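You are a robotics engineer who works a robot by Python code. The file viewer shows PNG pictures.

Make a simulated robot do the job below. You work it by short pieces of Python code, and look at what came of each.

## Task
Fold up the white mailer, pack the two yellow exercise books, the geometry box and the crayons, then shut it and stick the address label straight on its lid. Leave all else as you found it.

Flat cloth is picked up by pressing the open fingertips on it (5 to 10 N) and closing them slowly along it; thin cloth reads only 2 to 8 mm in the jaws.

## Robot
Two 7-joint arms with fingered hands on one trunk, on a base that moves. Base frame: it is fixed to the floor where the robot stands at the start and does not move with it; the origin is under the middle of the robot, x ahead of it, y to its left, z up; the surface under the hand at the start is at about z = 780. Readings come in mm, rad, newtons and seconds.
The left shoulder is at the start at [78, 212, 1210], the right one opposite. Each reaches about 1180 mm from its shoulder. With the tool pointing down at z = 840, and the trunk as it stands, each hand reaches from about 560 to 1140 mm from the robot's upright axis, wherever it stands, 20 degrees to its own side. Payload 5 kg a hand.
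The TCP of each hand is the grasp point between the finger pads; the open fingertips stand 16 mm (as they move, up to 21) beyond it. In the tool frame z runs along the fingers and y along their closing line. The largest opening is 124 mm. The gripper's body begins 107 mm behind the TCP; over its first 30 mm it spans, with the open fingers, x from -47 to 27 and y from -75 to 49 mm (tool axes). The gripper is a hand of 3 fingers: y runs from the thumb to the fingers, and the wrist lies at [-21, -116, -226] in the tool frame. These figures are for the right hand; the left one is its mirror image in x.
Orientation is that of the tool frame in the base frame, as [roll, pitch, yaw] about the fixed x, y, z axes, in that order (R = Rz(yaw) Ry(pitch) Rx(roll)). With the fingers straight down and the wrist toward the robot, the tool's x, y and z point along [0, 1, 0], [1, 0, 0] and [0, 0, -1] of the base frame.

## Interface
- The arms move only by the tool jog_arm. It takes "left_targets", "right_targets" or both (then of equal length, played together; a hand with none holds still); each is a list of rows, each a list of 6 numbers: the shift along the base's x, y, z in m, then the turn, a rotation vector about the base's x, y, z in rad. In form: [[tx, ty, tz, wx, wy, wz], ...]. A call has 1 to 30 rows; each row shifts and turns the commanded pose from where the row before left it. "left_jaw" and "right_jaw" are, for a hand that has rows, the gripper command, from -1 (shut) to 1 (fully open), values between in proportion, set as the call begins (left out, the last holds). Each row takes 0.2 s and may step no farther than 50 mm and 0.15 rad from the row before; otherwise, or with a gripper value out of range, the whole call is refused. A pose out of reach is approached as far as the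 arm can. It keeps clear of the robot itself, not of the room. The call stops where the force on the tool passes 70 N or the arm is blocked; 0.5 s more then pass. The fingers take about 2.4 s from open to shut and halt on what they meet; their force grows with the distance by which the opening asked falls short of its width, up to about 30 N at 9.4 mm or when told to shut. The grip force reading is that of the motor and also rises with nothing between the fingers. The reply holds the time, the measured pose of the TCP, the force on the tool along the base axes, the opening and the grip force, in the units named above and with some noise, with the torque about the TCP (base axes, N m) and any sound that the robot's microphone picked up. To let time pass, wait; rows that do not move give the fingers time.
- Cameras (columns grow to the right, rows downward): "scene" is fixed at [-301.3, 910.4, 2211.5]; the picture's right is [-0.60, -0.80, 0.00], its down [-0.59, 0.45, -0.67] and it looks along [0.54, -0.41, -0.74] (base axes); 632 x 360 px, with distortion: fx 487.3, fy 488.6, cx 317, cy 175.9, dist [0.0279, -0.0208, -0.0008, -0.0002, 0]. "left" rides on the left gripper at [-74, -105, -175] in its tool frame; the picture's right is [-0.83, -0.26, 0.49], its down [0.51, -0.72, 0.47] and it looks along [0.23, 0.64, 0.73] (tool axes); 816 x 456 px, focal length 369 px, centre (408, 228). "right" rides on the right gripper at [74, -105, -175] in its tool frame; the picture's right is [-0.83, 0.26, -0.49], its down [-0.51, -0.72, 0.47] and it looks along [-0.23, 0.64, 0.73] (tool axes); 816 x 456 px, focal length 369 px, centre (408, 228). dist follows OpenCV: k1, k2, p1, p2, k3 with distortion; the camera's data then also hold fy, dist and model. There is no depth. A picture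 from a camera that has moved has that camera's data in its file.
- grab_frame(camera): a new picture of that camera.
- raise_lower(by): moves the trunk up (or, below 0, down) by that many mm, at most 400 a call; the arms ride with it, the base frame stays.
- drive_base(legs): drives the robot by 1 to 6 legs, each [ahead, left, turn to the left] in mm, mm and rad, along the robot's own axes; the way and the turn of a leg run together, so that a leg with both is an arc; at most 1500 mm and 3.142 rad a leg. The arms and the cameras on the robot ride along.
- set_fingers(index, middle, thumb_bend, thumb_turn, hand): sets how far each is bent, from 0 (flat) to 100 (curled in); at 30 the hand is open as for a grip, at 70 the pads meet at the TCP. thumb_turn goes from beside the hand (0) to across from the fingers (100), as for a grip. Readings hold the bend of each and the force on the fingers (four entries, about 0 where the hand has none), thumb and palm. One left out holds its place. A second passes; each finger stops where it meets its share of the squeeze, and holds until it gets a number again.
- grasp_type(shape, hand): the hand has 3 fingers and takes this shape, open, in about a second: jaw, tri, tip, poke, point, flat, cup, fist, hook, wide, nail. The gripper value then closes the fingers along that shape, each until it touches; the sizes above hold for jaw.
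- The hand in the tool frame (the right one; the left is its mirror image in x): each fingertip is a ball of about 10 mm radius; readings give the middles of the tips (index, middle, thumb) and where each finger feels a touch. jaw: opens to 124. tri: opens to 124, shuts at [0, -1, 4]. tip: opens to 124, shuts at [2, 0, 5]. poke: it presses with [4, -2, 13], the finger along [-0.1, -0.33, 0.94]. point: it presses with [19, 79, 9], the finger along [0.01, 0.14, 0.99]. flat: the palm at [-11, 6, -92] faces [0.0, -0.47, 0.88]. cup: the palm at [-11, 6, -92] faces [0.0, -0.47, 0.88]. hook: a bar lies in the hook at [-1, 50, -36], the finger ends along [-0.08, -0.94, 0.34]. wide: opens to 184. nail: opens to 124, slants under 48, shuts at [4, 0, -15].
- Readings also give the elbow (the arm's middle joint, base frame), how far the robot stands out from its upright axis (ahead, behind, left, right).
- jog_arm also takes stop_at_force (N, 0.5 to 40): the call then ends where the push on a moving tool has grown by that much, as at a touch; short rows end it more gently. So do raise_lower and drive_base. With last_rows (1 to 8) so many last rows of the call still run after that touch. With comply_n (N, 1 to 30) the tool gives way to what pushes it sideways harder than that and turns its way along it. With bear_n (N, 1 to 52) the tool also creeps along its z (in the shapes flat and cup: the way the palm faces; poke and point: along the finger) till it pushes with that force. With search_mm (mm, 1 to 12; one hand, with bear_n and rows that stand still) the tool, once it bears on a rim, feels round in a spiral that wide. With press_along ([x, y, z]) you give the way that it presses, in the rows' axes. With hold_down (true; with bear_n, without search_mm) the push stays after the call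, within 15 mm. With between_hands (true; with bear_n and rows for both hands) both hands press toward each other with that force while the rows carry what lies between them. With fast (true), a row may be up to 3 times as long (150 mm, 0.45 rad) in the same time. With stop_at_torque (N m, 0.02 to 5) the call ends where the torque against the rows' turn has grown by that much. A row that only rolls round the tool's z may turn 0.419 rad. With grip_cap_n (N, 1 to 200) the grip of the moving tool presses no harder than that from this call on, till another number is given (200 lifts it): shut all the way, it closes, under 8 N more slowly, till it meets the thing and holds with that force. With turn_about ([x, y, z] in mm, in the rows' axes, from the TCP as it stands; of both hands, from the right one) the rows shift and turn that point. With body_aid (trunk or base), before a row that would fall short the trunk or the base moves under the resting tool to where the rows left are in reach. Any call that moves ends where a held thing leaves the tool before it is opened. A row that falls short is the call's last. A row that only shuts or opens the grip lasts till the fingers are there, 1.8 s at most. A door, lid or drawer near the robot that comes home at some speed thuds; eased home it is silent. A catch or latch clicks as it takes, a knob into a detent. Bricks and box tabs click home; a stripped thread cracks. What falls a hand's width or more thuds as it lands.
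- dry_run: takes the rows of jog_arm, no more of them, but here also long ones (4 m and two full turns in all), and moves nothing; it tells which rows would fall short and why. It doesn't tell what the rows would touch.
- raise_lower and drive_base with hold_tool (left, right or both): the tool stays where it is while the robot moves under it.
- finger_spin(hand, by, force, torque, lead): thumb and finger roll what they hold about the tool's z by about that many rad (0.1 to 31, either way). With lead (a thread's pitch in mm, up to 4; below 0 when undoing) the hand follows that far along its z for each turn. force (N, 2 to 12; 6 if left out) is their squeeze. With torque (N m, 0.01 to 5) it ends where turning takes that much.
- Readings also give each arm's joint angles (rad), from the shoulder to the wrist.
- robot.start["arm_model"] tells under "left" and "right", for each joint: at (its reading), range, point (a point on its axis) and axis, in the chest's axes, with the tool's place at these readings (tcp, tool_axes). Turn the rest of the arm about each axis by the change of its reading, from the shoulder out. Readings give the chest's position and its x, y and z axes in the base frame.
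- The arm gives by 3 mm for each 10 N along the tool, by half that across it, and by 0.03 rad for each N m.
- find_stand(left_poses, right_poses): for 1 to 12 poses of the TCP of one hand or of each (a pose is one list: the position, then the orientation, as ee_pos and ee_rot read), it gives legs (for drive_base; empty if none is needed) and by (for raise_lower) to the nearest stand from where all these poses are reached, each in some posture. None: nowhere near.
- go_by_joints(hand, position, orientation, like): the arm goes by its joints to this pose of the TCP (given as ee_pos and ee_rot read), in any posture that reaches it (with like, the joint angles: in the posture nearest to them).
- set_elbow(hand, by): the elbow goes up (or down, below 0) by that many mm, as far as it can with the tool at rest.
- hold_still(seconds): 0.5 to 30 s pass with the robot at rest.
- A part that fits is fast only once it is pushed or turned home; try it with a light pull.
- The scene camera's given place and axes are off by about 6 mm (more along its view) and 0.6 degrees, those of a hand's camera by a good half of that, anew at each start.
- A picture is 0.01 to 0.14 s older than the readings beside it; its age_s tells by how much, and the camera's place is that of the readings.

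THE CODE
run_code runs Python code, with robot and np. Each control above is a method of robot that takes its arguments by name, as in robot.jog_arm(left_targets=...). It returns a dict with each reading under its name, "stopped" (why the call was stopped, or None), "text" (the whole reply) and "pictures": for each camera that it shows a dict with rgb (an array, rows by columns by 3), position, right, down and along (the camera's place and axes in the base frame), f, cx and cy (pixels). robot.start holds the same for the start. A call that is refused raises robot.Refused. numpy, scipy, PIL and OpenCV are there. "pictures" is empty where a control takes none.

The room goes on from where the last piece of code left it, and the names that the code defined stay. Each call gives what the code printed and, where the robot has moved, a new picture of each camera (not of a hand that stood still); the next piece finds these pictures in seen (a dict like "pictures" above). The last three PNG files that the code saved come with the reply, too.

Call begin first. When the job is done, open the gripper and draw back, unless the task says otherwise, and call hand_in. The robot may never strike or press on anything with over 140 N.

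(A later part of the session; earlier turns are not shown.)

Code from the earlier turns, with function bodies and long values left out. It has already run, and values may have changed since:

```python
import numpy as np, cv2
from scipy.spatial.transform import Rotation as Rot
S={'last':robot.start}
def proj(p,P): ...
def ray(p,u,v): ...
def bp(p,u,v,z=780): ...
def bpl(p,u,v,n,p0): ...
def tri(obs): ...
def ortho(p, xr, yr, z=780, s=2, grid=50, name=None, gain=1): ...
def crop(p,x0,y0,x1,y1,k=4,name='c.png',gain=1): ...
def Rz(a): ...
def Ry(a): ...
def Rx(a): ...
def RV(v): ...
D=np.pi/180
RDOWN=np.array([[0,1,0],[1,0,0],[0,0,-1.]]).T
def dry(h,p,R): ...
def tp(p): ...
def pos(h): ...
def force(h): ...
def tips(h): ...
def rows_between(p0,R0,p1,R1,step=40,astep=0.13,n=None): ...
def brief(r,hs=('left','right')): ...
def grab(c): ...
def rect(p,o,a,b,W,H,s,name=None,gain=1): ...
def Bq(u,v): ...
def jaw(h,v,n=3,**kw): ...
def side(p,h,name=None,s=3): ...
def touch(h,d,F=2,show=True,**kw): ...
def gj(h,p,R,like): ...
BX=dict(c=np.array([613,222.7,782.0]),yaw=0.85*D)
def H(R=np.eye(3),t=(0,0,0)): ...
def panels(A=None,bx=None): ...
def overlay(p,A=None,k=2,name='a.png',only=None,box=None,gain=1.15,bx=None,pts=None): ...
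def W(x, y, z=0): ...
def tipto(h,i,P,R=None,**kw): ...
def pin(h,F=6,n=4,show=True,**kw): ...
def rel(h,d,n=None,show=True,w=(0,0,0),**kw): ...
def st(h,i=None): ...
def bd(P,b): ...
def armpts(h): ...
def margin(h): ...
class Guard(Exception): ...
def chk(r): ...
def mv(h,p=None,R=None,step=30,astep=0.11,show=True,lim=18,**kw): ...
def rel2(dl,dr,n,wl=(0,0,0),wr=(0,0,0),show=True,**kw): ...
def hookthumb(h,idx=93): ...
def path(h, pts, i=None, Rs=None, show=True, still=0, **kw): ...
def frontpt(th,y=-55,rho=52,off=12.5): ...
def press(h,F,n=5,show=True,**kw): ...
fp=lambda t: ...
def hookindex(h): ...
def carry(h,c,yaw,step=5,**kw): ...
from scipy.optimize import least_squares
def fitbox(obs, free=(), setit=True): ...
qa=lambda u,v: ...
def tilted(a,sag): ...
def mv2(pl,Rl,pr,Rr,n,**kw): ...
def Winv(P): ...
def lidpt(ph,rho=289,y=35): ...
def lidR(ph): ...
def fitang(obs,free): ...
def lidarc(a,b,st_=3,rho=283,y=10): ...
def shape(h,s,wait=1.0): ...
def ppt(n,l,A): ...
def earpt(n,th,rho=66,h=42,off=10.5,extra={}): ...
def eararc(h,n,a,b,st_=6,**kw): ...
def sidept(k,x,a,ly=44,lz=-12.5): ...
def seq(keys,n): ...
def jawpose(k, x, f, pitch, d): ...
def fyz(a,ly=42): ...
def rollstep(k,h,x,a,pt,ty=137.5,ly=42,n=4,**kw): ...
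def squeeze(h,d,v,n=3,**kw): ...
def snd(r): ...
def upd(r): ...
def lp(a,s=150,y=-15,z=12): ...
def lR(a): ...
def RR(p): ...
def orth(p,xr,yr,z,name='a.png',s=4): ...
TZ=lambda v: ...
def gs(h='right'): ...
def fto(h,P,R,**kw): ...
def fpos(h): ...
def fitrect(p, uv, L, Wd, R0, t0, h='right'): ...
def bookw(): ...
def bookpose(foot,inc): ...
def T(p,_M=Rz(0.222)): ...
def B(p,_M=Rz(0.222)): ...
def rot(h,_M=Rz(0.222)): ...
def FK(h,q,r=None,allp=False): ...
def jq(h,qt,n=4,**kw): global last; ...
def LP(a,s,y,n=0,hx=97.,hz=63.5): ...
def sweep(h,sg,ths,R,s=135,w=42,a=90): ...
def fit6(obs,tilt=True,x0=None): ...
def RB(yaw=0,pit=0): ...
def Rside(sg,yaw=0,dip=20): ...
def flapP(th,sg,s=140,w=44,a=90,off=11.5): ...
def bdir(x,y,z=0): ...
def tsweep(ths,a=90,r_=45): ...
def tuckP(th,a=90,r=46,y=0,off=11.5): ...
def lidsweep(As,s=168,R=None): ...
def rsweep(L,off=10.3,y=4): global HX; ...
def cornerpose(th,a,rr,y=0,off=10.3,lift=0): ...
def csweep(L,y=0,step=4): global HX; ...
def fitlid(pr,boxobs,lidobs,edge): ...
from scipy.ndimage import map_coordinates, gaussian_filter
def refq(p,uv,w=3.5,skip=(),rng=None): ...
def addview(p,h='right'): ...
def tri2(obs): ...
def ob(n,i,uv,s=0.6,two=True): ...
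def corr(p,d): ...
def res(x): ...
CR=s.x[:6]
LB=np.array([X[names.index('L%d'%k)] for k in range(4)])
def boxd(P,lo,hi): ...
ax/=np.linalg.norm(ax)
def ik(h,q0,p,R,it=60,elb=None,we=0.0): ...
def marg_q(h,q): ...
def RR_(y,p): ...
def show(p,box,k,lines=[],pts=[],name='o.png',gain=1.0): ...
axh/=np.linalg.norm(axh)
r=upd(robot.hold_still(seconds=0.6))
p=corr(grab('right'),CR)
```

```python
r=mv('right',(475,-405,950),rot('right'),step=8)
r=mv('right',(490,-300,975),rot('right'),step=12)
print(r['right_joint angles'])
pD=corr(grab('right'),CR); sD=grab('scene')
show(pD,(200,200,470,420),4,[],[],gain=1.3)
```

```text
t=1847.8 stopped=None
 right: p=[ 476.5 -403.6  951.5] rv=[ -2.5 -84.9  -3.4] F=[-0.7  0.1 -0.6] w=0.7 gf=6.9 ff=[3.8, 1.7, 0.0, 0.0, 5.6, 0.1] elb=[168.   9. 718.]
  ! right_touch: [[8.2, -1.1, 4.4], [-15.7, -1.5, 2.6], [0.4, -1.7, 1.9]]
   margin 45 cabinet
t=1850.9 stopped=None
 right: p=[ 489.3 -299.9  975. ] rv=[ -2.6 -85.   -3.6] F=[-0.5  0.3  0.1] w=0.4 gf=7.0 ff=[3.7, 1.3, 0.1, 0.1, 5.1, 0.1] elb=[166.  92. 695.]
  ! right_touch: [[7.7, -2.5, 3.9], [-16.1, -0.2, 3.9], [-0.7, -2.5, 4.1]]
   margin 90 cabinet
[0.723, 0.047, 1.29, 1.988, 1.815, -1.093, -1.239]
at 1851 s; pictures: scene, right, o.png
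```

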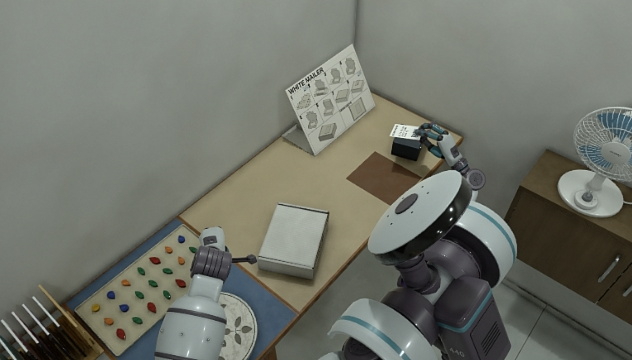

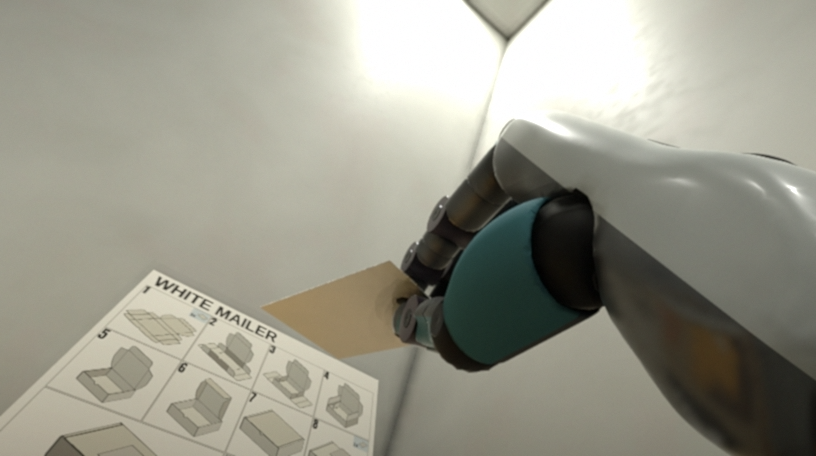

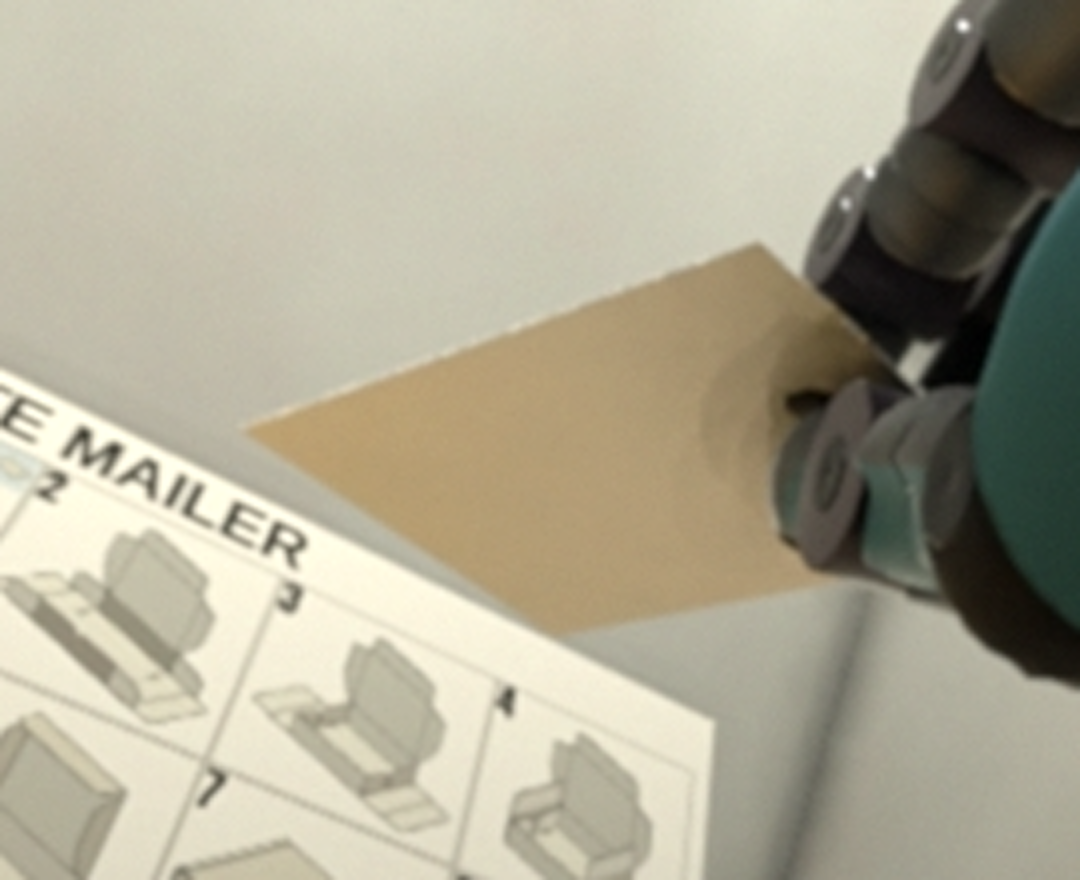

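```python
LL,LW=114.5,77.0
LOC=np.array([(0,LW/2,0),(LL,LW/2,0),(LL,-LW/2,0),(0,-LW/2,0)],float) # near-left, far-left, far-right, near-right
def edgepts(p,a,b,lo,hi,w=3.5,n=24,wt=(1,0,-1)):
    im=p['rgb'].astype(float); g=[gaussian_filter(im[...,c],0.7) for c in range(3)]
    d=(b-a)/np.linalg.norm(b-a); nn=np.array([-d[1],d[0]]); out=[]
    for s_ in np.linspace(lo,hi,n):
        c=a+(b-a)*s_; t=np.arange(-w,w+.01,0.25); q=c[None]+t[:,None]*nn
        v=np.sqrt(sum(np.gradient(map_coordinates(g[c_],[q[:,1],q[:,0]],order=3,mode='nearest'))**2 for c_ in range(3)))
        k=np.argmax(v)
        if 0<k<len(t)-1 and v[k]>0.6: out.append(q[k])
    return np.array(out)
def fitlab(views,R,t,it=3,w=3.5,prior=0.0):
    """views: list of (picture,{edge:(lo,hi)}); R,t label pose in the table frame"""
    for _ in range(it):
        data=[]
        for p,rg in views:
            uv=proj(p,LOC@R.T+t)
            for i,(lo,hi) in rg.items():
                A_,B_=LOC[i],LOC[(i+1)%4]
                ab=proj(p,np.array([A_+(B_-A_)*lo,A_+(B_-A_)*hi])@R.T+t)
                e=edgepts(p,ab[0],ab[1],0,1,w)
                if len(e): data.append((p,i,e))
        def res(x):
            R2=Rot.from_rotvec(x[:3]).as_matrix()@R; t2=t+x[3:]; out=[]
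            for p,i,e in data:
                uv=proj(p,LOC[[i,(i+1)%4]]@R2.T+t2); d=uv[1]-uv[0]; d/=np.linalg.norm(d)
                out+=list((e-uv[0])@np.array([-d[1],d[0]]))
            return np.array(out+list(x[3:]*prior))
        o=least_squares(res,np.zeros(6),loss='soft_l1',f_scale=0.4)
        R=Rot.from_rotvec(o.x[:3]).as_matrix()@R; t=t+o.x[3:]; w=max(2,w*0.7)
    e=Rot.from_matrix(R).as_euler('ZYX')/D
    print('rms',np.sqrt(np.mean(o.fun**2)).round(2),'n',[len(d[2]) for d in data],'yaw,pitch,roll',e.round(1),'near mid',t.round(1))
    return R,t
# initial guess from three corners
uv3=np.array([(200+758/4-.5,200+242/4-.5),(200+245/4-.5,200+430/4-.5),(200+552/4-.5,200+635/4-.5)])
R0=Rz(18*D)@Ry(10*D); t0=pos('right')-8*axh
def r3(x):
    R2=Rot.from_rotvec(x[:3]).as_matrix()@R0
    return np.r_[(proj(pD,LOC[:3]@R2.T+t0+x[3:])-uv3).ravel(),x[3:]*0.02]
o=least_squares(r3,np.zeros(6)); Rl=Rot.from_rotvec(o.x[:3]).as_matrix()@R0; tl=t0+o.x[3:]
print(Rot.from_matrix(Rl).as_euler('ZYX')/D,tl,pos('right'))
RG={0:(0.05,0.95),1:(0.05,0.95),2:(0.05,0.4),3:(0.8,0.97)}
Rl,tl=fitlab([(pD,RG)],Rl,tl)
Rlt=rot('right').T@Rl; tlt=rot('right').T@(tl-pos('right')); print(Rlt.round(3),tlt.round(1))
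show(pD,(200,200,470,420),4,[LOC@Rl.T+tl],[],gain=1.3)
show(sD,(380,105,460,165),12,[LOC@Rl.T+tl],[],gain=1.0,name='o2.png')
```

```text
[18.78803684 10.93542398  1.44118946] [ 489.83069315 -304.40412001  980.72352571] [ 489.27745052 -299.88915688  975.        ]
rms 0.41 n [24, 20, 24, 24] yaw,pitch,roll [18.4 10.5  0.9] near mid [ 483.4 -302.9  978.1]
[[ 0.374  0.925  0.063]
 [-0.105 -0.026  0.994]
 [ 0.922 -0.378  0.088]] [-3.3  2.6 -5.9]
at 1851 s; pictures: o.png, o2.png
```

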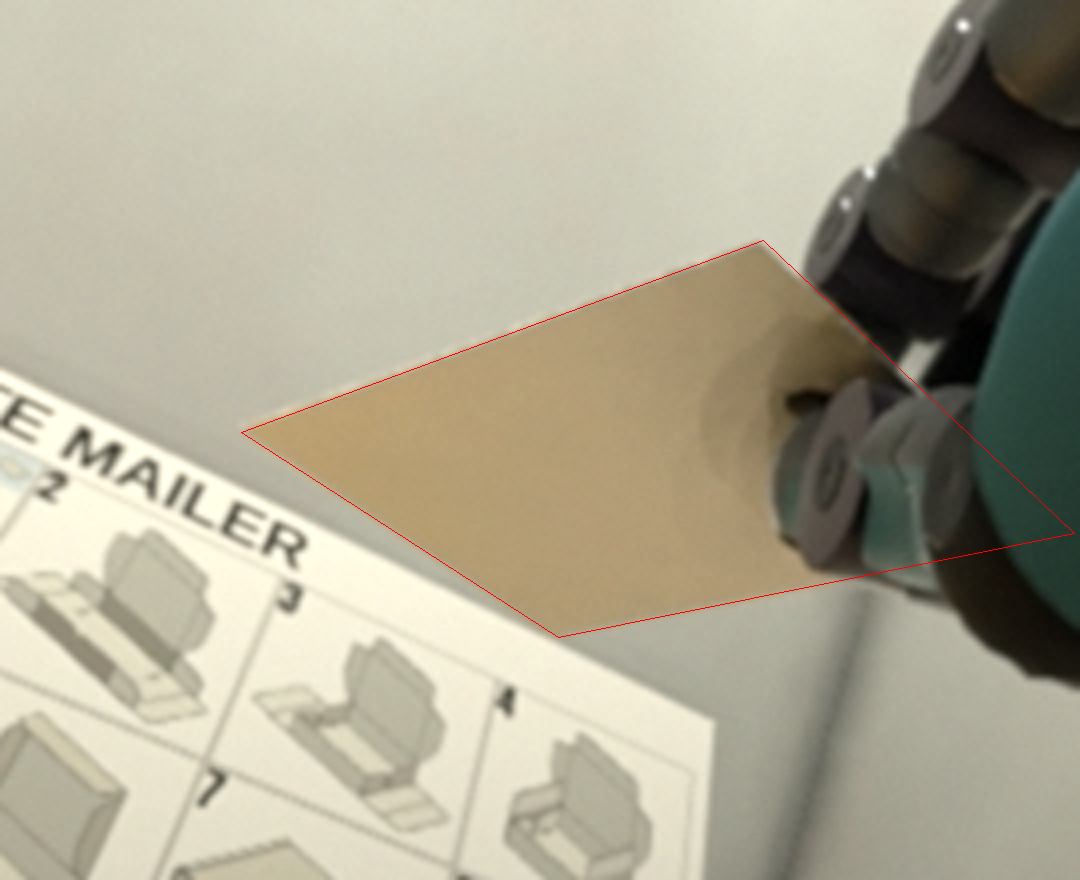

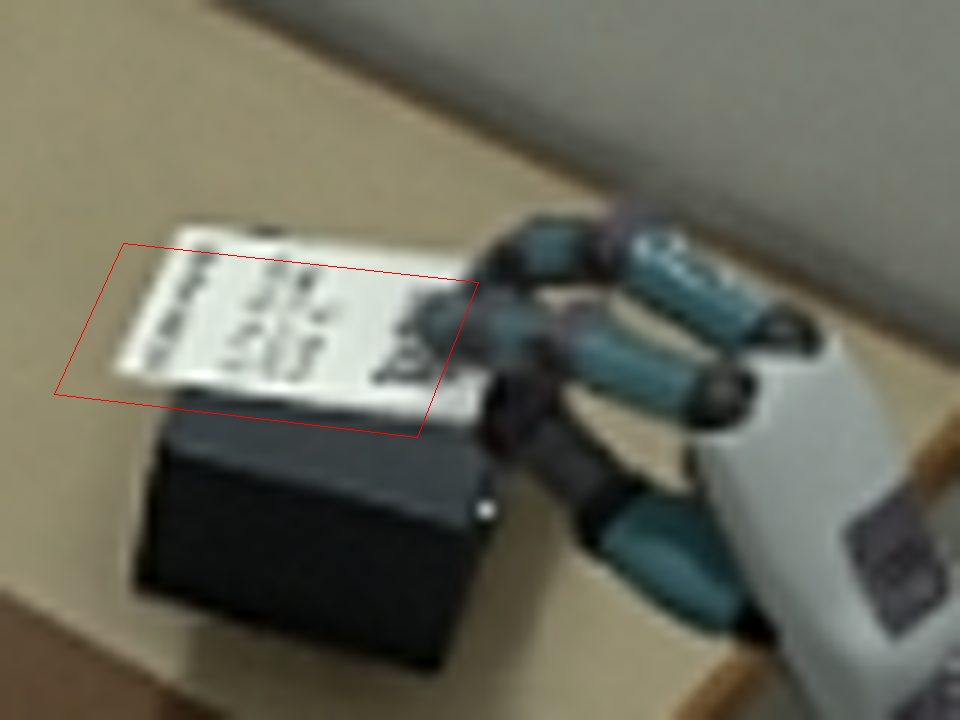

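```python
last=S['last']; print(BX)
bc=np.array([606,273,0.]); byaw=27*D
def Wb(x,y,z): return bc+Rz(byaw)@np.array([x,y,0.])+np.array([0,0,z])
def hand_for(tilt,xf=57,yf=-20.5,zf=845,yaw=None):
    Rl_=Rz(byaw if yaw is None else yaw)@Ry(tilt*D); tl_=Wb(xf,yf,zf)-Rl_@np.array([LL,0,0])
    Rh=Rl_@Rlt.T; return tl_-Rh@tlt,Rh
ph,Rh=hand_for(26); print(ph.round(1),Rot.from_matrix(Rh@RDOWN.T).as_euler('ZYX')/D)
for dx,dy in [(-100,0),(-150,0),(-200,0),(-150,-100),(-150,100),(-100,-100)]:
    sh=np.array([dx,dy,0.])
    for elb in [(0,-200,820),(0,-120,760)]:
        e=np.array(elb,float)
        q,err,P=ik('right',[0.6,0.8,0.3,2.2,-1,-0.7,1.0],ph-sh,Rh,elb=e+[150,0,0],we=0.05)
        print(dx,dy,np.round(q,2),round(err,1),'elbow',np.round(P[3]+sh),'wrist',np.round(P[5]+sh))
    Rleft=Rz(-55*D)@Ry(-20*D)@RDOWN
    q,err,P=ik('left',last['left_joint angles'],Wb(49,-20,862)-sh,Rleft)
    print('   left',np.round(q,2),round(err,1),np.round(P[3]+sh),np.round(P[5]+sh))
```

```text
{'c': array([603.53251315, 270.85575732, 782.        ]), 'yaw': np.float64(0.48517789682347745)}
[578.8 237.2 890.5] [ 22.699071   -69.97502376 -18.19646222]
-100 0 [ 0.73  0.76 -0.76  2.23 -1.18 -0.83  1.52] 0.1 elbow [  66. -164.  812.] wrist [331. 188. 857.]
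-100 0 [ 0.6   0.63 -0.58  2.23 -1.18 -0.67  1.42] 0.1 elbow [  25. -120.  771.] wrist [332. 188. 857.]
   left [ 1.51  0.57 -1.05  1.83  0.98 -0.84  0.14] 0.0 [332. 804. 938.] [ 570.  442. 1034.]
-150 0 [ 0.8   0.71 -0.74  2.13 -1.14 -0.77  1.52] 0.2 elbow [  45. -147.  806.] wrist [331. 188. 857.]
-150 0 [ 0.68  0.58 -0.57  2.13 -1.13 -0.62  1.41] 0.1 elbow [   8. -100.  764.] wrist [331. 188. 857.]
   left [ 1.55  0.52 -1.04  1.69  1.07 -0.82  0.02] 0.0 [300. 782. 945.] [ 570.  442. 1034.]
-200 0 [ 0.88  0.67 -0.74  2.03 -1.12 -0.71  1.54] 0.3 elbow [  26. -129.  803.] wrist [331. 188. 857.]
-200 0 [ 0.76  0.54 -0.56  2.03 -1.11 -0.56  1.41] 0.2 elbow [ -6. -82. 761.] wrist [331. 188. 857.]
   left [ 1.58  0.46 -1.02  1.53  1.15 -0.81 -0.11] 0.1 [267. 755. 950.] [ 569.  442. 1034.]
-150 -100 [ 0.93  0.56 -0.93  2.09 -1.14 -0.9   1.4 ] 0.4 elbow [ 102. -184.  784.] wrist [331. 187. 857.]
-150 -100 [ 0.82  0.48 -0.78  2.09 -1.15 -0.77  1.32] 0.3 elbow [  65. -149.  751.] wrist [331. 188. 857.]
   left [ 1.49  0.67 -0.95  1.73  1.23 -0.82 -0.15] 0.0 [258. 745. 948.] [ 569.  442. 1034.]
-150 100 [ 0.63  0.81 -0.49  2.13 -1.19 -0.61  1.68] 0.0 elbow [-15. -86. 827.] wrist [331. 188. 857.]
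-150 100 [ 0.53  0.62 -0.3   2.13 -1.14 -0.41  1.51] 0.1 elbow [-48. -24. 772.] wrist [332. 188. 857.]
   left [ 1.59  0.35 -1.1   1.6   0.94 -0.83  0.14] 0.0 [333. 806. 944.] [ 570.  442. 1034.]
-100 -100 [ 0.88  0.6  -0.97  2.18 -1.17 -0.96  1.38] 0.4 elbow [ 127. -198.  782.] wrist [331. 187. 857.]
-100 -100 [ 0.76  0.52 -0.83  2.18 -1.19 -0.83  1.31] 0.2 elbow [  88. -167.  751.] wrist [331. 188. 857.]
   left [ 1.46  0.74 -0.97  1.87  1.16 -0.8  -0.04] 0.0 [285. 771. 949.] [ 570.  442. 1034.]
at 1851 s; pictures: none, as the robot has not moved
```

```python
def rep(r,h='right'):
    print(r['stopped'],np.round(pos(h)),r[h+'_joint angles'],'elb',np.round(T(r[h+'_elbow'])),'m',round(margin(h)[0]),margin(h)[1],np.round(force(h),1),r[h+'_finger forces'])
r=mv('right',(580,-220,1000),RR_(-4,-70),step=12,astep=0.05,show=False); rep(r)
if not r['stopped']:
    r=mv('right',(660,-150,1010),RR_(-4,-58),step=12,astep=0.05,show=False); rep(r)
print(r.get('right_touch'))
```

```text
None [ 579. -219. 1000.] [0.665, 0.08, 0.998, 2.185, 1.33, -0.932, -0.869] elb [146.  78. 698.] m 97 table [ 0.1 -0.2 -0.4] [3.3, 1.6, 0.0, 0.0, 4.9, 0.0]
None [ 661. -151. 1010.] [0.663, 0.232, 0.686, 2.241, 0.84, -0.909, -0.391] elb [154.  13. 710.] m 83 table [ 1.1 -0.6 -0.1] [3.7, 1.8, 0.0, 0.0, 5.6, 0.1]
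[[8.0, -1.1, 4.5], [-14.6, -1.4, 3.8], [1.4, -2.5, 5.0]]
at 1857 s; pictures: scene, right
```

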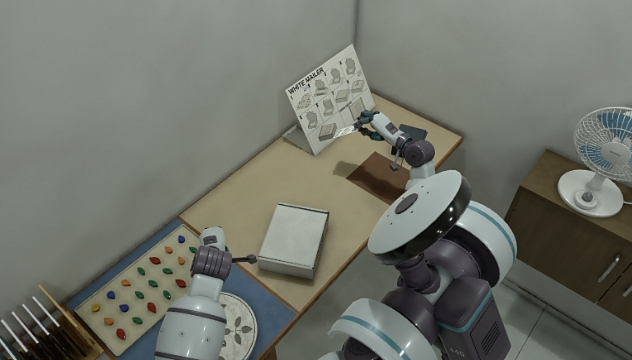

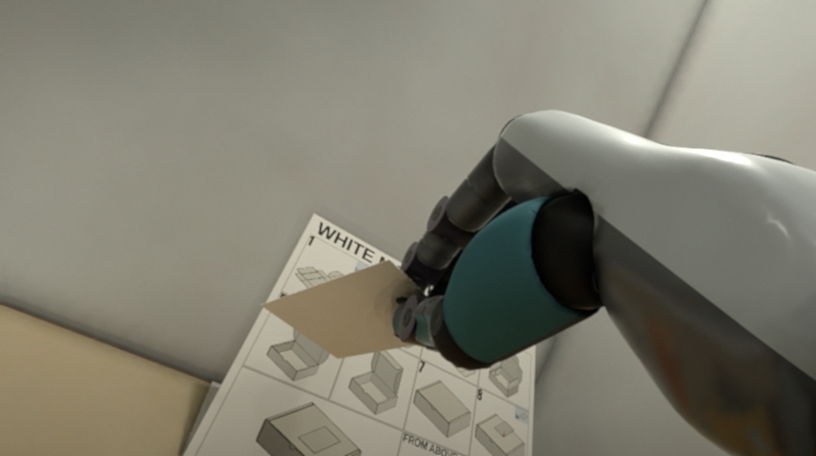

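```python
r=upd(robot.drive_base(legs=[[-130,-30,0]])); rep(r); print(r['robot x, y, heading'], pos('left'))
if not r['stopped']:
    r=mv('right',(580,-60,1005),RR_(-2,-55),step=14,astep=0.05,show=False); rep(r)
if not r['stopped']:
    r=mv('right',(570,60,1000),RR_(0,-55),step=14,astep=0.05,show=False); rep(r)
```

```text
None [ 529. -180. 1008.] [0.661, 0.234, 0.686, 2.241, 0.84, -0.909, -0.393] elb [ 23.  -9. 709.] m 163 cabinet [-0.9  0.8 -0.9] [3.8, 1.9, 0.1, 0.0, 5.6, 0.1]
[-204.6, 295.5, 0.22] [ 494.98955248  532.48029348 1010.2       ]
None [ 579.  -59. 1006.] [0.693, 0.234, 0.38, 2.3, 0.476, -0.899, -0.12] elb [ 41.  -7. 711.] m 156 table [0.3 0.2 0.7] [3.6, 1.8, 0.0, 0.1, 5.6, 0.0]
None [ 569.   58. 1002.] [0.653, 0.202, 0.127, 2.402, 0.178, -0.894, 0.084] elb [ 26.  17. 703.] m 161 table [-0.6  0.   0.2] [3.7, 1.8, 0.1, 0.0, 5.6, 0.1]
at 1864 s; pictures: scene, right, left
```

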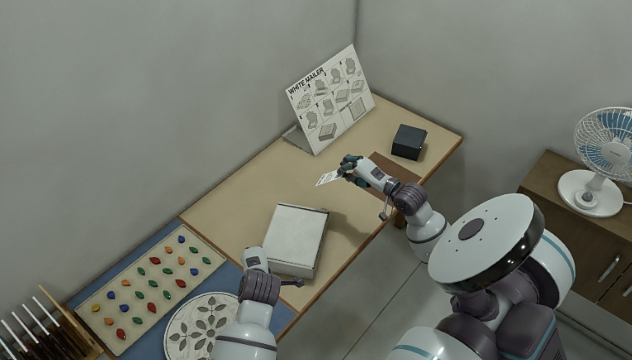

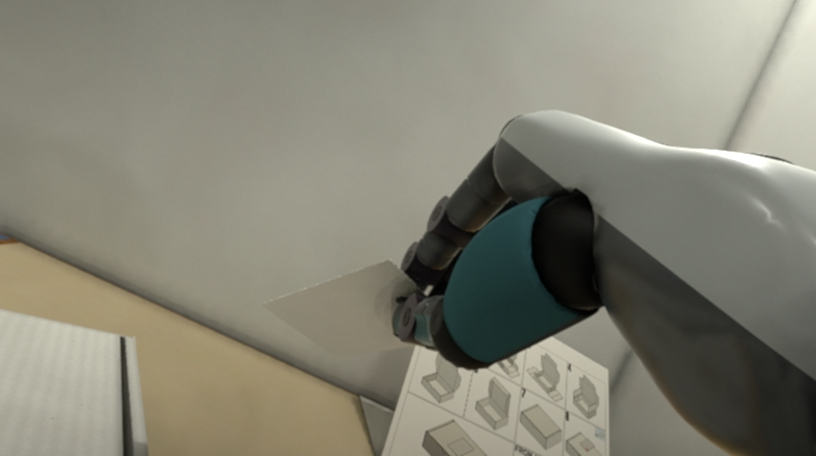

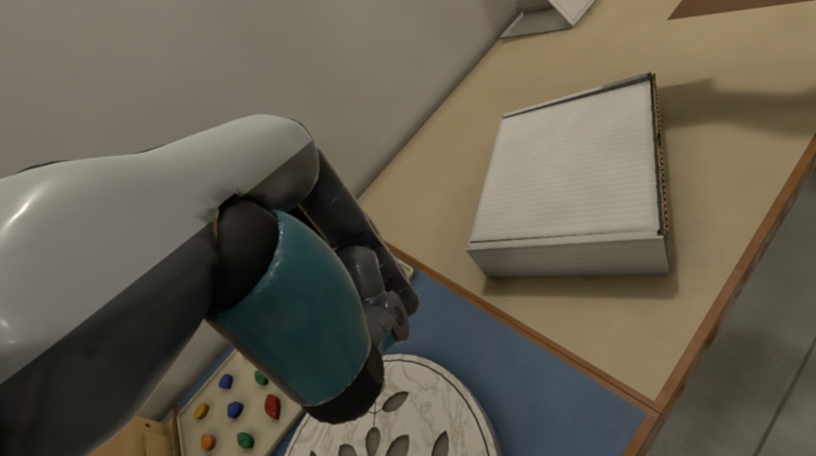

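```python
pL0=grab('left')
r=mv('right',(590,150,995),RR_(3,-55),step=14,astep=0.05,show=False); rep(r)
r=upd(robot.set_elbow(hand='right',by=80)); rep(r)
```

```text
None [591. 152. 992.] [0.71, 0.237, -0.124, 2.361, -0.061, -0.892, 0.288] elb [ 51.  10. 708.] m 140 table [0.9 1.7 0.2] [3.7, 1.8, 0.0, 0.0, 5.6, 0.0]
None [590. 152. 992.] [0.812, 0.614, -0.367, 2.361, -0.246, -0.953, 0.805] elb [  80. -146.  786.] m 144 cabinet [-0.2  0.9  0.2] [3.8, 1.7, 0.0, 0.1, 5.7, 0.0]
at 1867 s; pictures: scene, right
```

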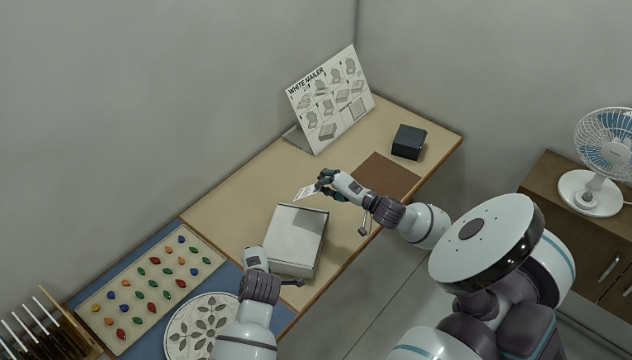

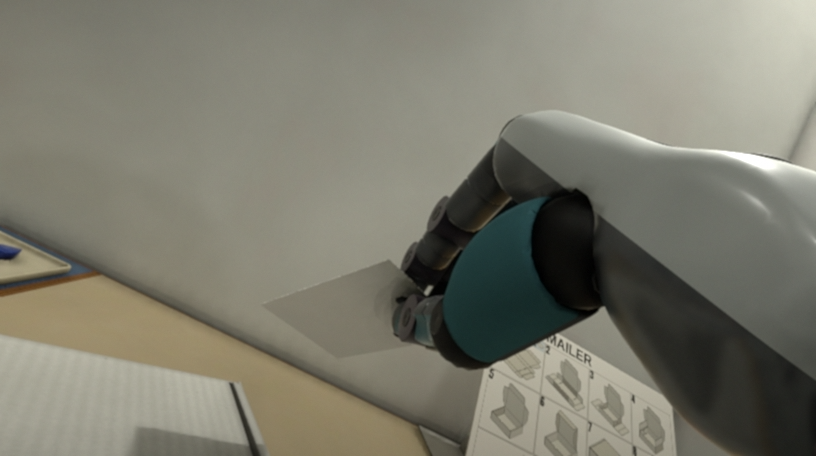

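```python
ph,Rh=hand_for(26)
r=mv('right',ph+[0,0,70],Rh,step=12,astep=0.04,show=False); rep(r)
r=mv('right',ph+[0,0,35],Rh,step=6,astep=0.04,show=False,stop_at_force=3); rep(r)
Rleft=Rz(-55*D)@Ry(-20*D)@RDOWN
r=mv('left',Wb(75,120,975),Rleft,step=20,show=False); rep(r,'left')
```

```text
None [578. 236. 961.] [0.646, 0.387, -0.433, 2.265, -0.791, -0.564, 0.899] elb [ 18. -52. 720.] m 114 table [-0.  -0.2 -0.3] [3.8, 1.7, 0.0, 0.0, 5.5, 0.0]
None [579. 238. 926.] [0.579, 0.337, -0.394, 2.213, -0.881, -0.456, 0.953] elb [-11. -29. 710.] m 84 table [-0.2  0.  -0.9] [3.3, 1.9, 0.0, 0.1, 5.2, 0.0]
None [617. 413. 975.] [1.552, 0.846, -0.853, 1.934, 1.36, -0.941, -0.072] elb [241. 884. 999.] m 208 table [ 0.6 -1.2  0. ] [0.1, 0.1, 0.0, 0.0, 0.0, 0.0]
at 1874 s; pictures: scene, right, left
```

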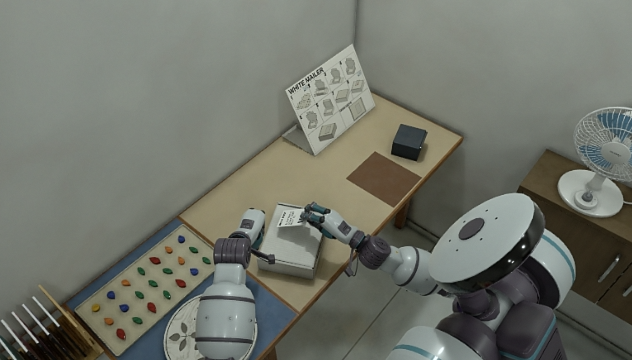

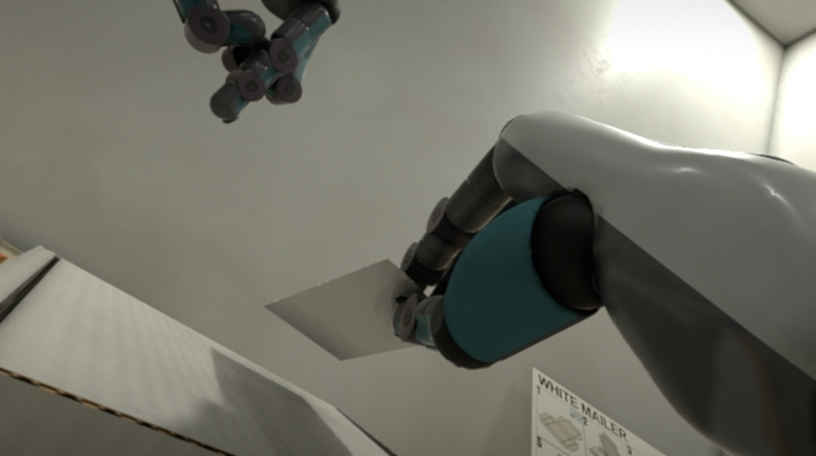

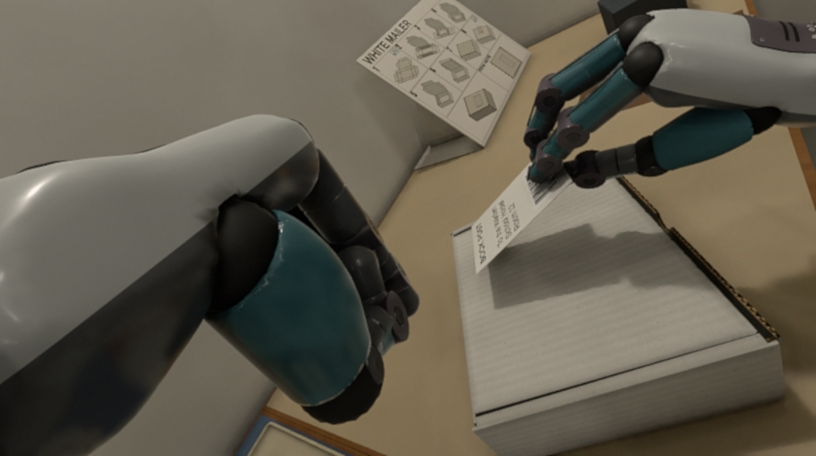

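```python
pL=grab('left'); pR=corr(grab('right'),CR)
Rl=rot('right')@Rlt; tl=pos('right')+rot('right')@tlt
Rl1,tl1=fitlab([(pR,RG)],Rl,tl)
top=np.array([Wb(x,y,847) for x,y in [(97,126),(97,-126),(-97,-126),(-97,126)]])
show(pL,(430,100,800,456),3,[LOC@Rl1.T+tl1,top],list(tips('right')),gain=1.4)
show(pR,(0,220,470,456),2.5,[LOC@Rl1.T+tl1,top],[],gain=1.3,name='o2.png')
show(pL0,(450,50,700,290),4,[top],[],gain=1.3,name='o3.png')
```

```text
rms 0.38 n [24, 14, 13] yaw,pitch,roll [11.1  6.6  2.5] near mid [441.2 244.1 889.5]
at 1874 s; pictures: o.png, o2.png, o3.png
```

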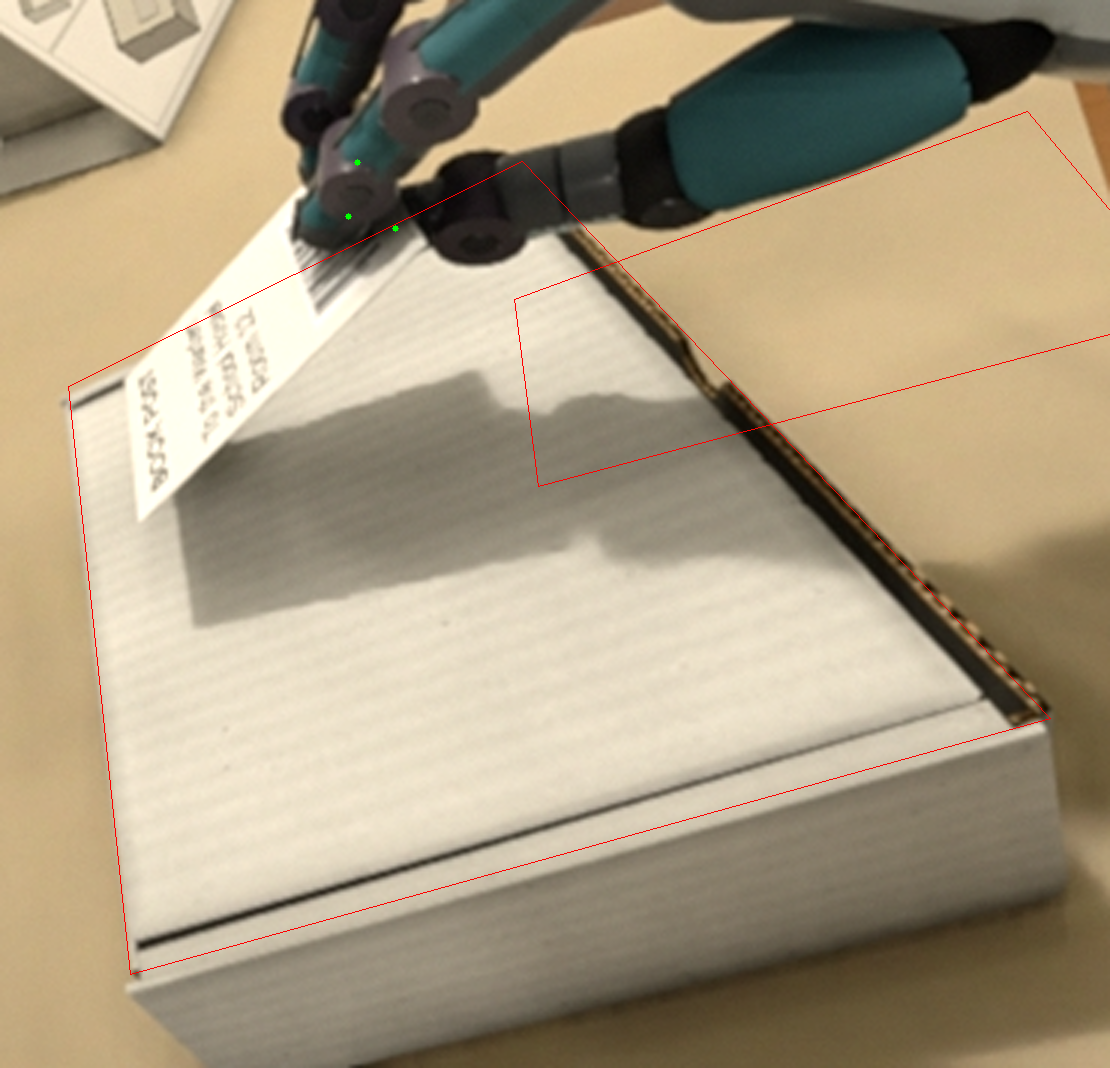

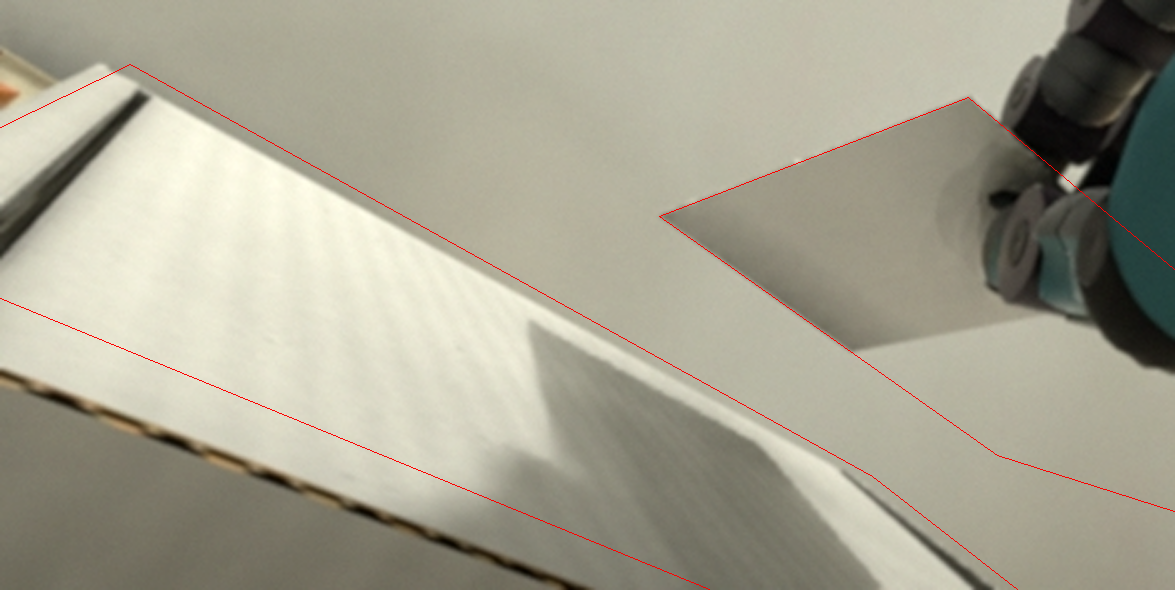

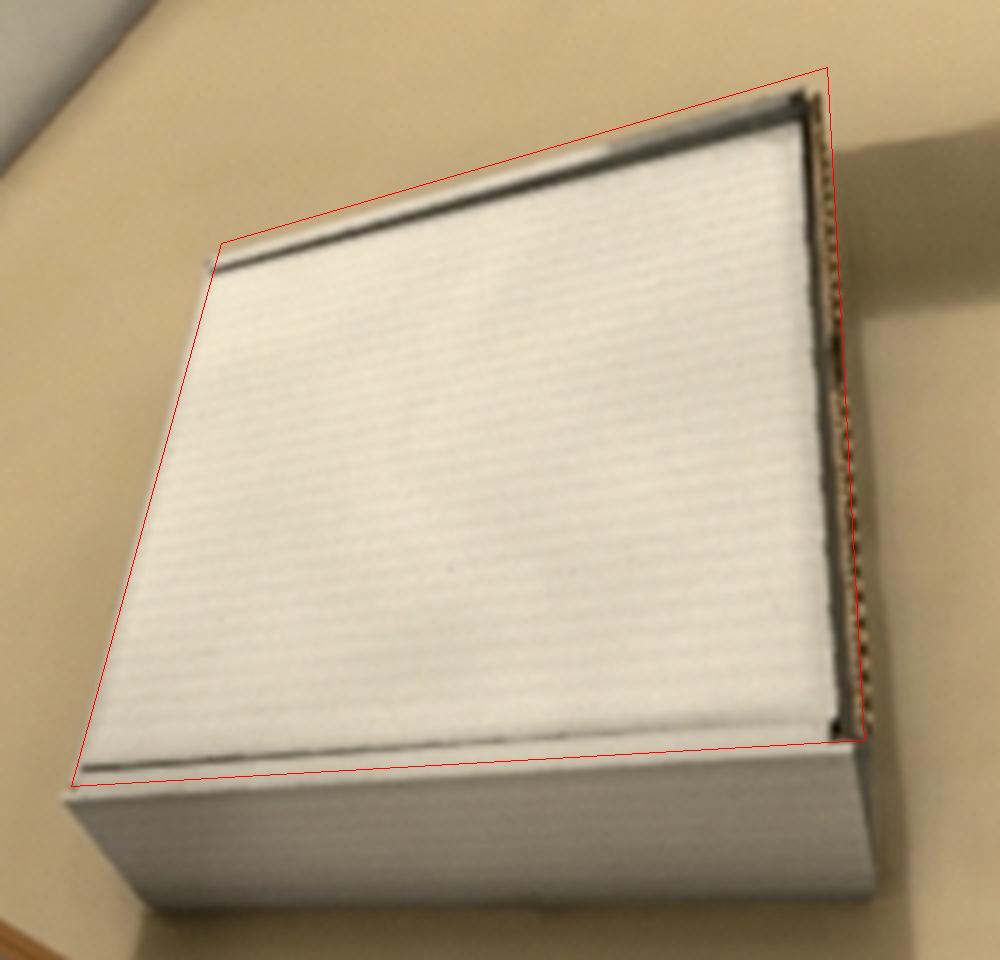

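```python
def fitpts(obs,R,t,prior=0.0):
    def res(x):
        R2=Rot.from_rotvec(x[:3]).as_matrix()@R
        return np.concatenate([np.ravel(proj(p,(R2@np.array(P,float)+t+x[3:])[None]))-np.array(uv) for p,uv,P in obs]+[x[3:]*prior])
    o=least_squares(res,np.zeros(6)); R2=Rot.from_rotvec(o.x[:3]).as_matrix()@R
    print('res',o.fun.round(1)); print((Rot.from_matrix(R2).as_euler('ZYX')/D).round(1),(t+o.x[3:]).round(1)); return R2,t+o.x[3:]
cR=lambda u,v:(u/2.5-.5,220+v/2.5-.5); cL=lambda u,v:(430+u/3-.5,100+v/3-.5); c0=lambda u,v:(450+u/4-.5,50+v/4-.5)
print('predicted',(Rot.from_matrix(Rl).as_euler('ZYX')/D).round(1),tl.round(1))
Rl1,tl1=fitpts([(pR,cR(968,97),LOC[0]),(pR,cR(660,215),LOC[1]),(pR,cR(853,349),LOC[2])],Rl,tl,0.02)
Rl1,tl1=fitlab([(pR,RG)],Rl1,tl1,w=2.5,prior=0.05)
Rl2,tl2=fitpts([(pL,cL(138,522),LOC[1]),(pL,cL(125,382),LOC[2]),(pL,cL(428,243),LOC[0]),(pL,cL(305,185),LOC[3])],Rl1,tl1,0.02)
Rb,tb=fitpts([(pL,cL(128,990),(97,126,65)),(pL,cL(63,402),(97,-126,65)),(pL,cL(1047,727),(-95,126,65)),(pL,cL(1067,892),(-95,126,0)),
  (pL0,c0(63,797),(97,126,65)),(pL0,c0(207,260),(97,-126,65)),(pL0,c0(818,90),(-97,-126,65)),(pL0,c0(855,748),(-95,126,65)),(pL0,c0(148,905),(97,126,0)),(pL0,c0(860,893),(-95,126,0))],Rz(byaw),bc+[0,0,782])
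print(pR['position'])
show(pL,(430,100,800,456),3,[LOC@Rl1.T+tl1,np.array([(97,126,65),(97,-126,65),(-97,-126,65),(-97,126,65)])@Rb.T+tb],list(tips('right')),gain=1.4)
show(pR,(0,220,470,456),2.5,[LOC@Rl1.T+tl1,np.array([(97,126,65),(97,-126,65),(-97,-126,65),(-97,126,65)])@Rb.T+tb],[],gain=1.3,name='o2.png')
```

```text
predicted [27.4 26.   0.1] [574.3 234.5 930.5]
res [ 0.  -0.  -0.  -0.   0.   0.   0.1 -0.  -0. ]
[25.8 25.2  1.7] [576.9 234.2 928.9]
rms 0.34 n [24, 24, 24, 23] yaw,pitch,roll [26.  25.5  2. ] near mid [574.5 233.9 928.7]
res [ 4.2 -3.6 -6.   5.6 -4.   2.6  5.8 -4.3  0.5 -0.7 -0.6]
[36.4 18.   3.7] [601.3 198.2 898. ]
res [-0.4 -0.8 -0.6 -1.  -1.5 -0.2 -0.1  1.7 -0.  -0.8  0.5 -0.7 -1.8 -0.6
 -0.3 -0.7 -0.1  1.3  4.6  2.7  0.   0.  -0. ]
[28.  -0.9  1.1] [607.  278.2 781.2]
[377.35911352 287.60518547 873.84344799]
at 1874 s; pictures: o.png, o2.png
```

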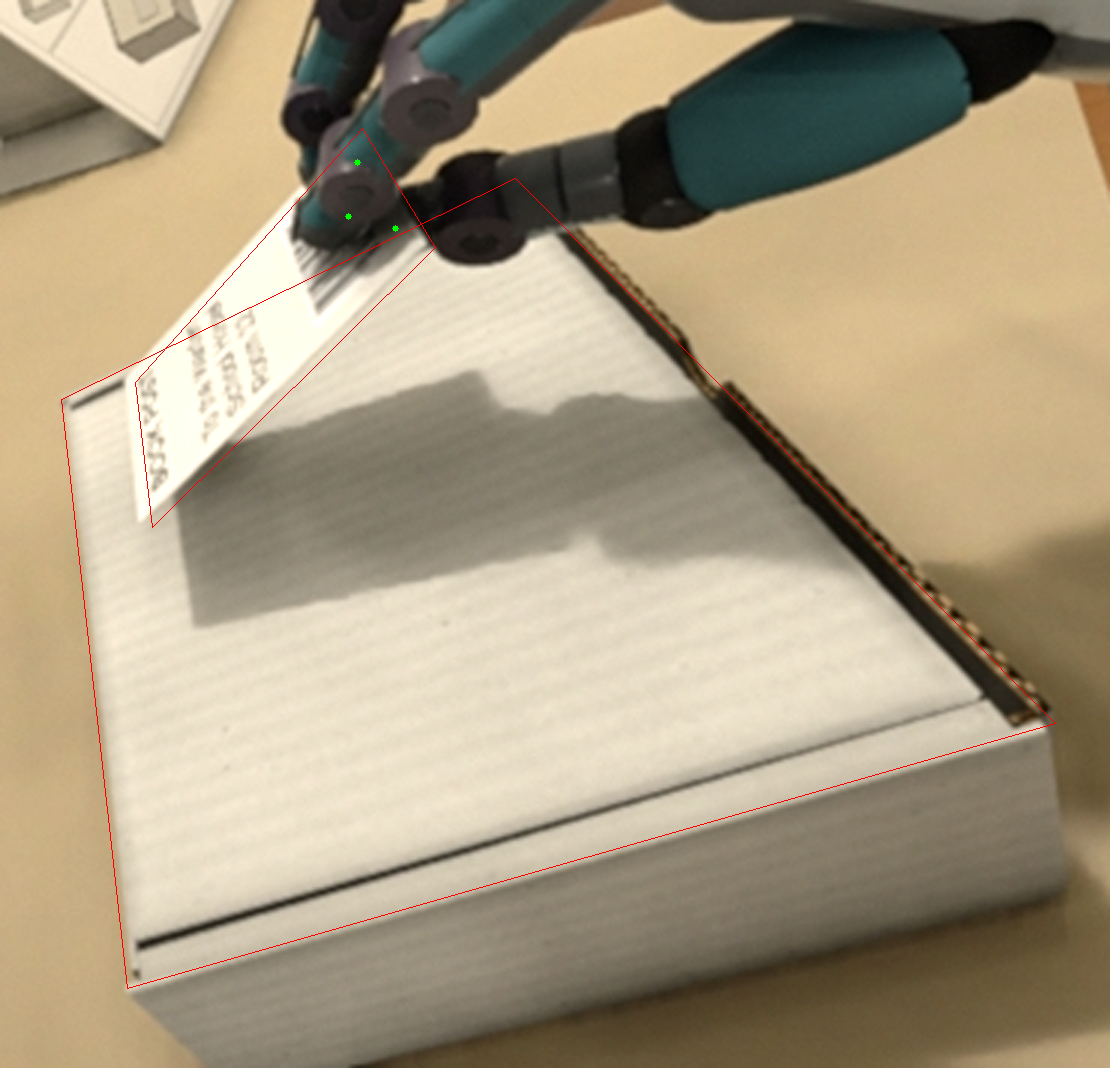

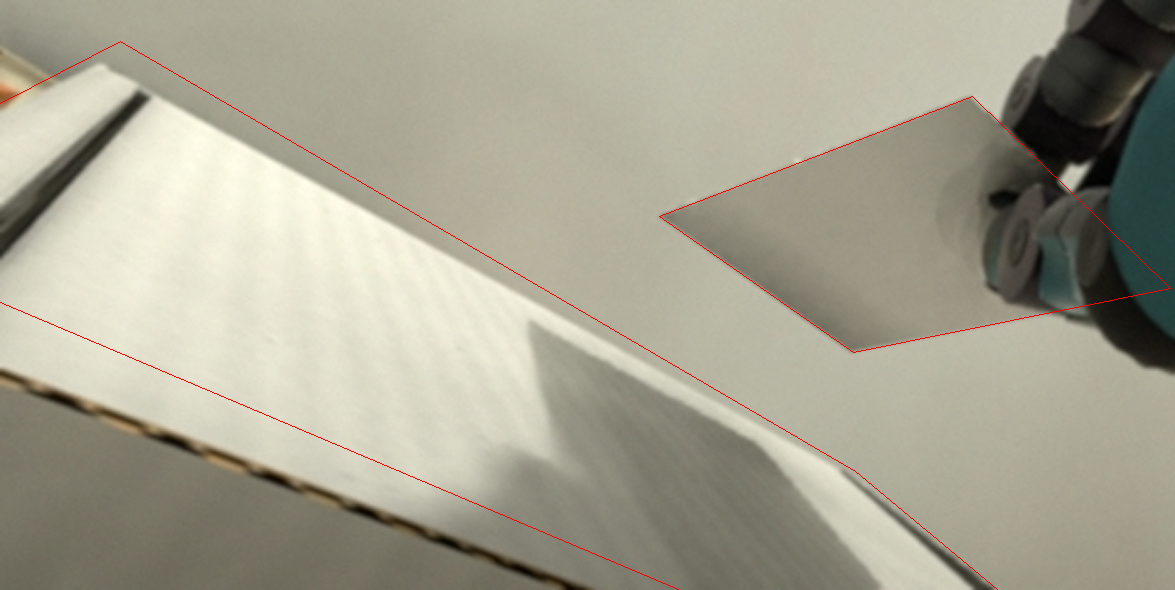

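```python
def joint(ptsL,ptsR,linesR,labL,labR,Rl,tl,sR=2.0):
    def un(x):
        return (Rz(x[0])@Ry(x[22])@Rx(x[23]),np.array([x[1],x[2],782+x[3]]),x[4:10],x[10:16],Rot.from_rotvec(x[16:19]).as_matrix()@Rl,tl+x[19:22])
    def res(x):
        Rb,tb,dL,dR,R2,t2=un(x); out=[]
        for p,uv,P in ptsL: out+=list((np.ravel(proj(corr(p,dL),(Rb@np.array(P,float)+tb)[None]))-uv)/1.0)
        for p,uv,P in ptsR: out+=list((np.ravel(proj(corr(p,dR),(Rb@np.array(P,float)+tb)[None]))-uv)/1.0)
        for p,uv,(A_,B_) in linesR:
            ab=proj(corr(p,dR),np.array([A_,B_],float)@Rb.T+tb); d=ab[1]-ab[0]; d/=np.linalg.norm(d); out.append((np.array(uv)-ab[0])@np.array([-d[1],d[0]])/1.5)
        for p,uv,P in labL: out+=list((np.ravel(proj(corr(p,dL),(R2@P+t2)[None]))-uv)/0.6)
        for p,uv,P in labR: out+=list((np.ravel(proj(corr(p,dR),(R2@P+t2)[None]))-uv)/0.5)
        out+=list(dL[:3]/0.006)+list(dL[3:]/3.5)+list(dR[:3]/0.004)+list(dR[3:]/sR)+[x[3]/2,x[22]/0.003,x[23]/0.003]
        return np.array(out)
    x0=np.zeros(24); x0[:3]=[byaw,606,273]
    o=least_squares(res,x0,loss='soft_l1'); Rb,tb,dL,dR,R2,t2=un(o.x)
    print('res',o.fun.round(1)); print('box yaw',round(o.x[0]/D,1),tb.round(1),'dL',dL.round(3),'dR',dR.round(3))
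    Rr=Rb.T@R2; tr=Rb.T@(t2-tb); print('label in box',(Rot.from_matrix(Rr).as_euler('ZYX')/D).round(1),(LOC@Rr.T+tr).round(1))
    return un(o.x)
ptsL=[(pL,cL(128,990),(97,126,64)),(pL,cL(63,402),(97,-126,64)),(pL,cL(1047,727),(-95,126,64)),(pL,cL(1067,892),(-95,126,0)),
  (pL0,c0(63,797),(97,126,64)),(pL0,c0(207,260),(97,-126,64)),(pL0,c0(818,90),(-97,-126,64)),(pL0,c0(855,748),(-95,126,64)),(pL0,c0(148,905),(97,126,0))]
ptsR=[(pR,cR(103,63),(97,126,64))]
linesR=[(pR,cR(0,377),((-97,100,64),(-97,0,64))),(pR,cR(575,586),((-97,100,64),(-97,0,64))),(pR,cR(400,232),((97,100,64),(97,-100,64))),(pR,cR(840,466),((97,100,64),(97,-100,64)))]
uvR=proj(pR,LOC@Rl1.T+tl1)
labR=[(pR,uvR[i],LOC[i]) for i in range(4)]
labL=[(pL,cL(138,522),LOC[1]),(pL,cL(125,382),LOC[2]),(pL,cL(428,243),LOC[0])]
Rb,tb,dL,dR,Rl3,tl3=joint(ptsL,ptsR,linesR,labL,labR,Rl1,tl1)
print(tl3,pos('right'))
```

```text
res [ 0.4 -0.2 -1.3 -2.1 -0.3  0.1  0.1  0.3  0.6  0.4  0.8 -0.5 -1.2 -0.9
  0.2  0.7  0.4  1.7 -0.4  1.   0.6 -0.2  0.9 -0.5  0.9  1.2  0.1 -1.1
 -0.9 -0.2 -0.3  0.  -0.1 -0.3  0.1 -0.2  0.3  0.4  0.8  0.9 -1.8  0.1
  1.   0.4 -0.3 -0.1  0.1 -0.3 -0.9  0.5 -0.5 -1.3  0.9]
box yaw 28.0 [605.2 275.8 781. ] dL [ 0.005  0.005 -0.011  0.489  3.675  1.517] dR [-1.000e-03 -0.000e+00  1.000e-03 -5.330e-01 -1.799e+00  1.016e+00]
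label in box [-2.1 25.6  1.9] [[-43.4  17.4 150.1]
 [ 59.8  13.5 100.6]
 [ 55.8 -63.4  98.3]
 [-47.3 -59.5 147.9]]
[574.73355298 235.25689806 929.75162812] [578.66561795 237.8252985  925.8       ]
at 1874 s; pictures: none, as the robot has not moved
```

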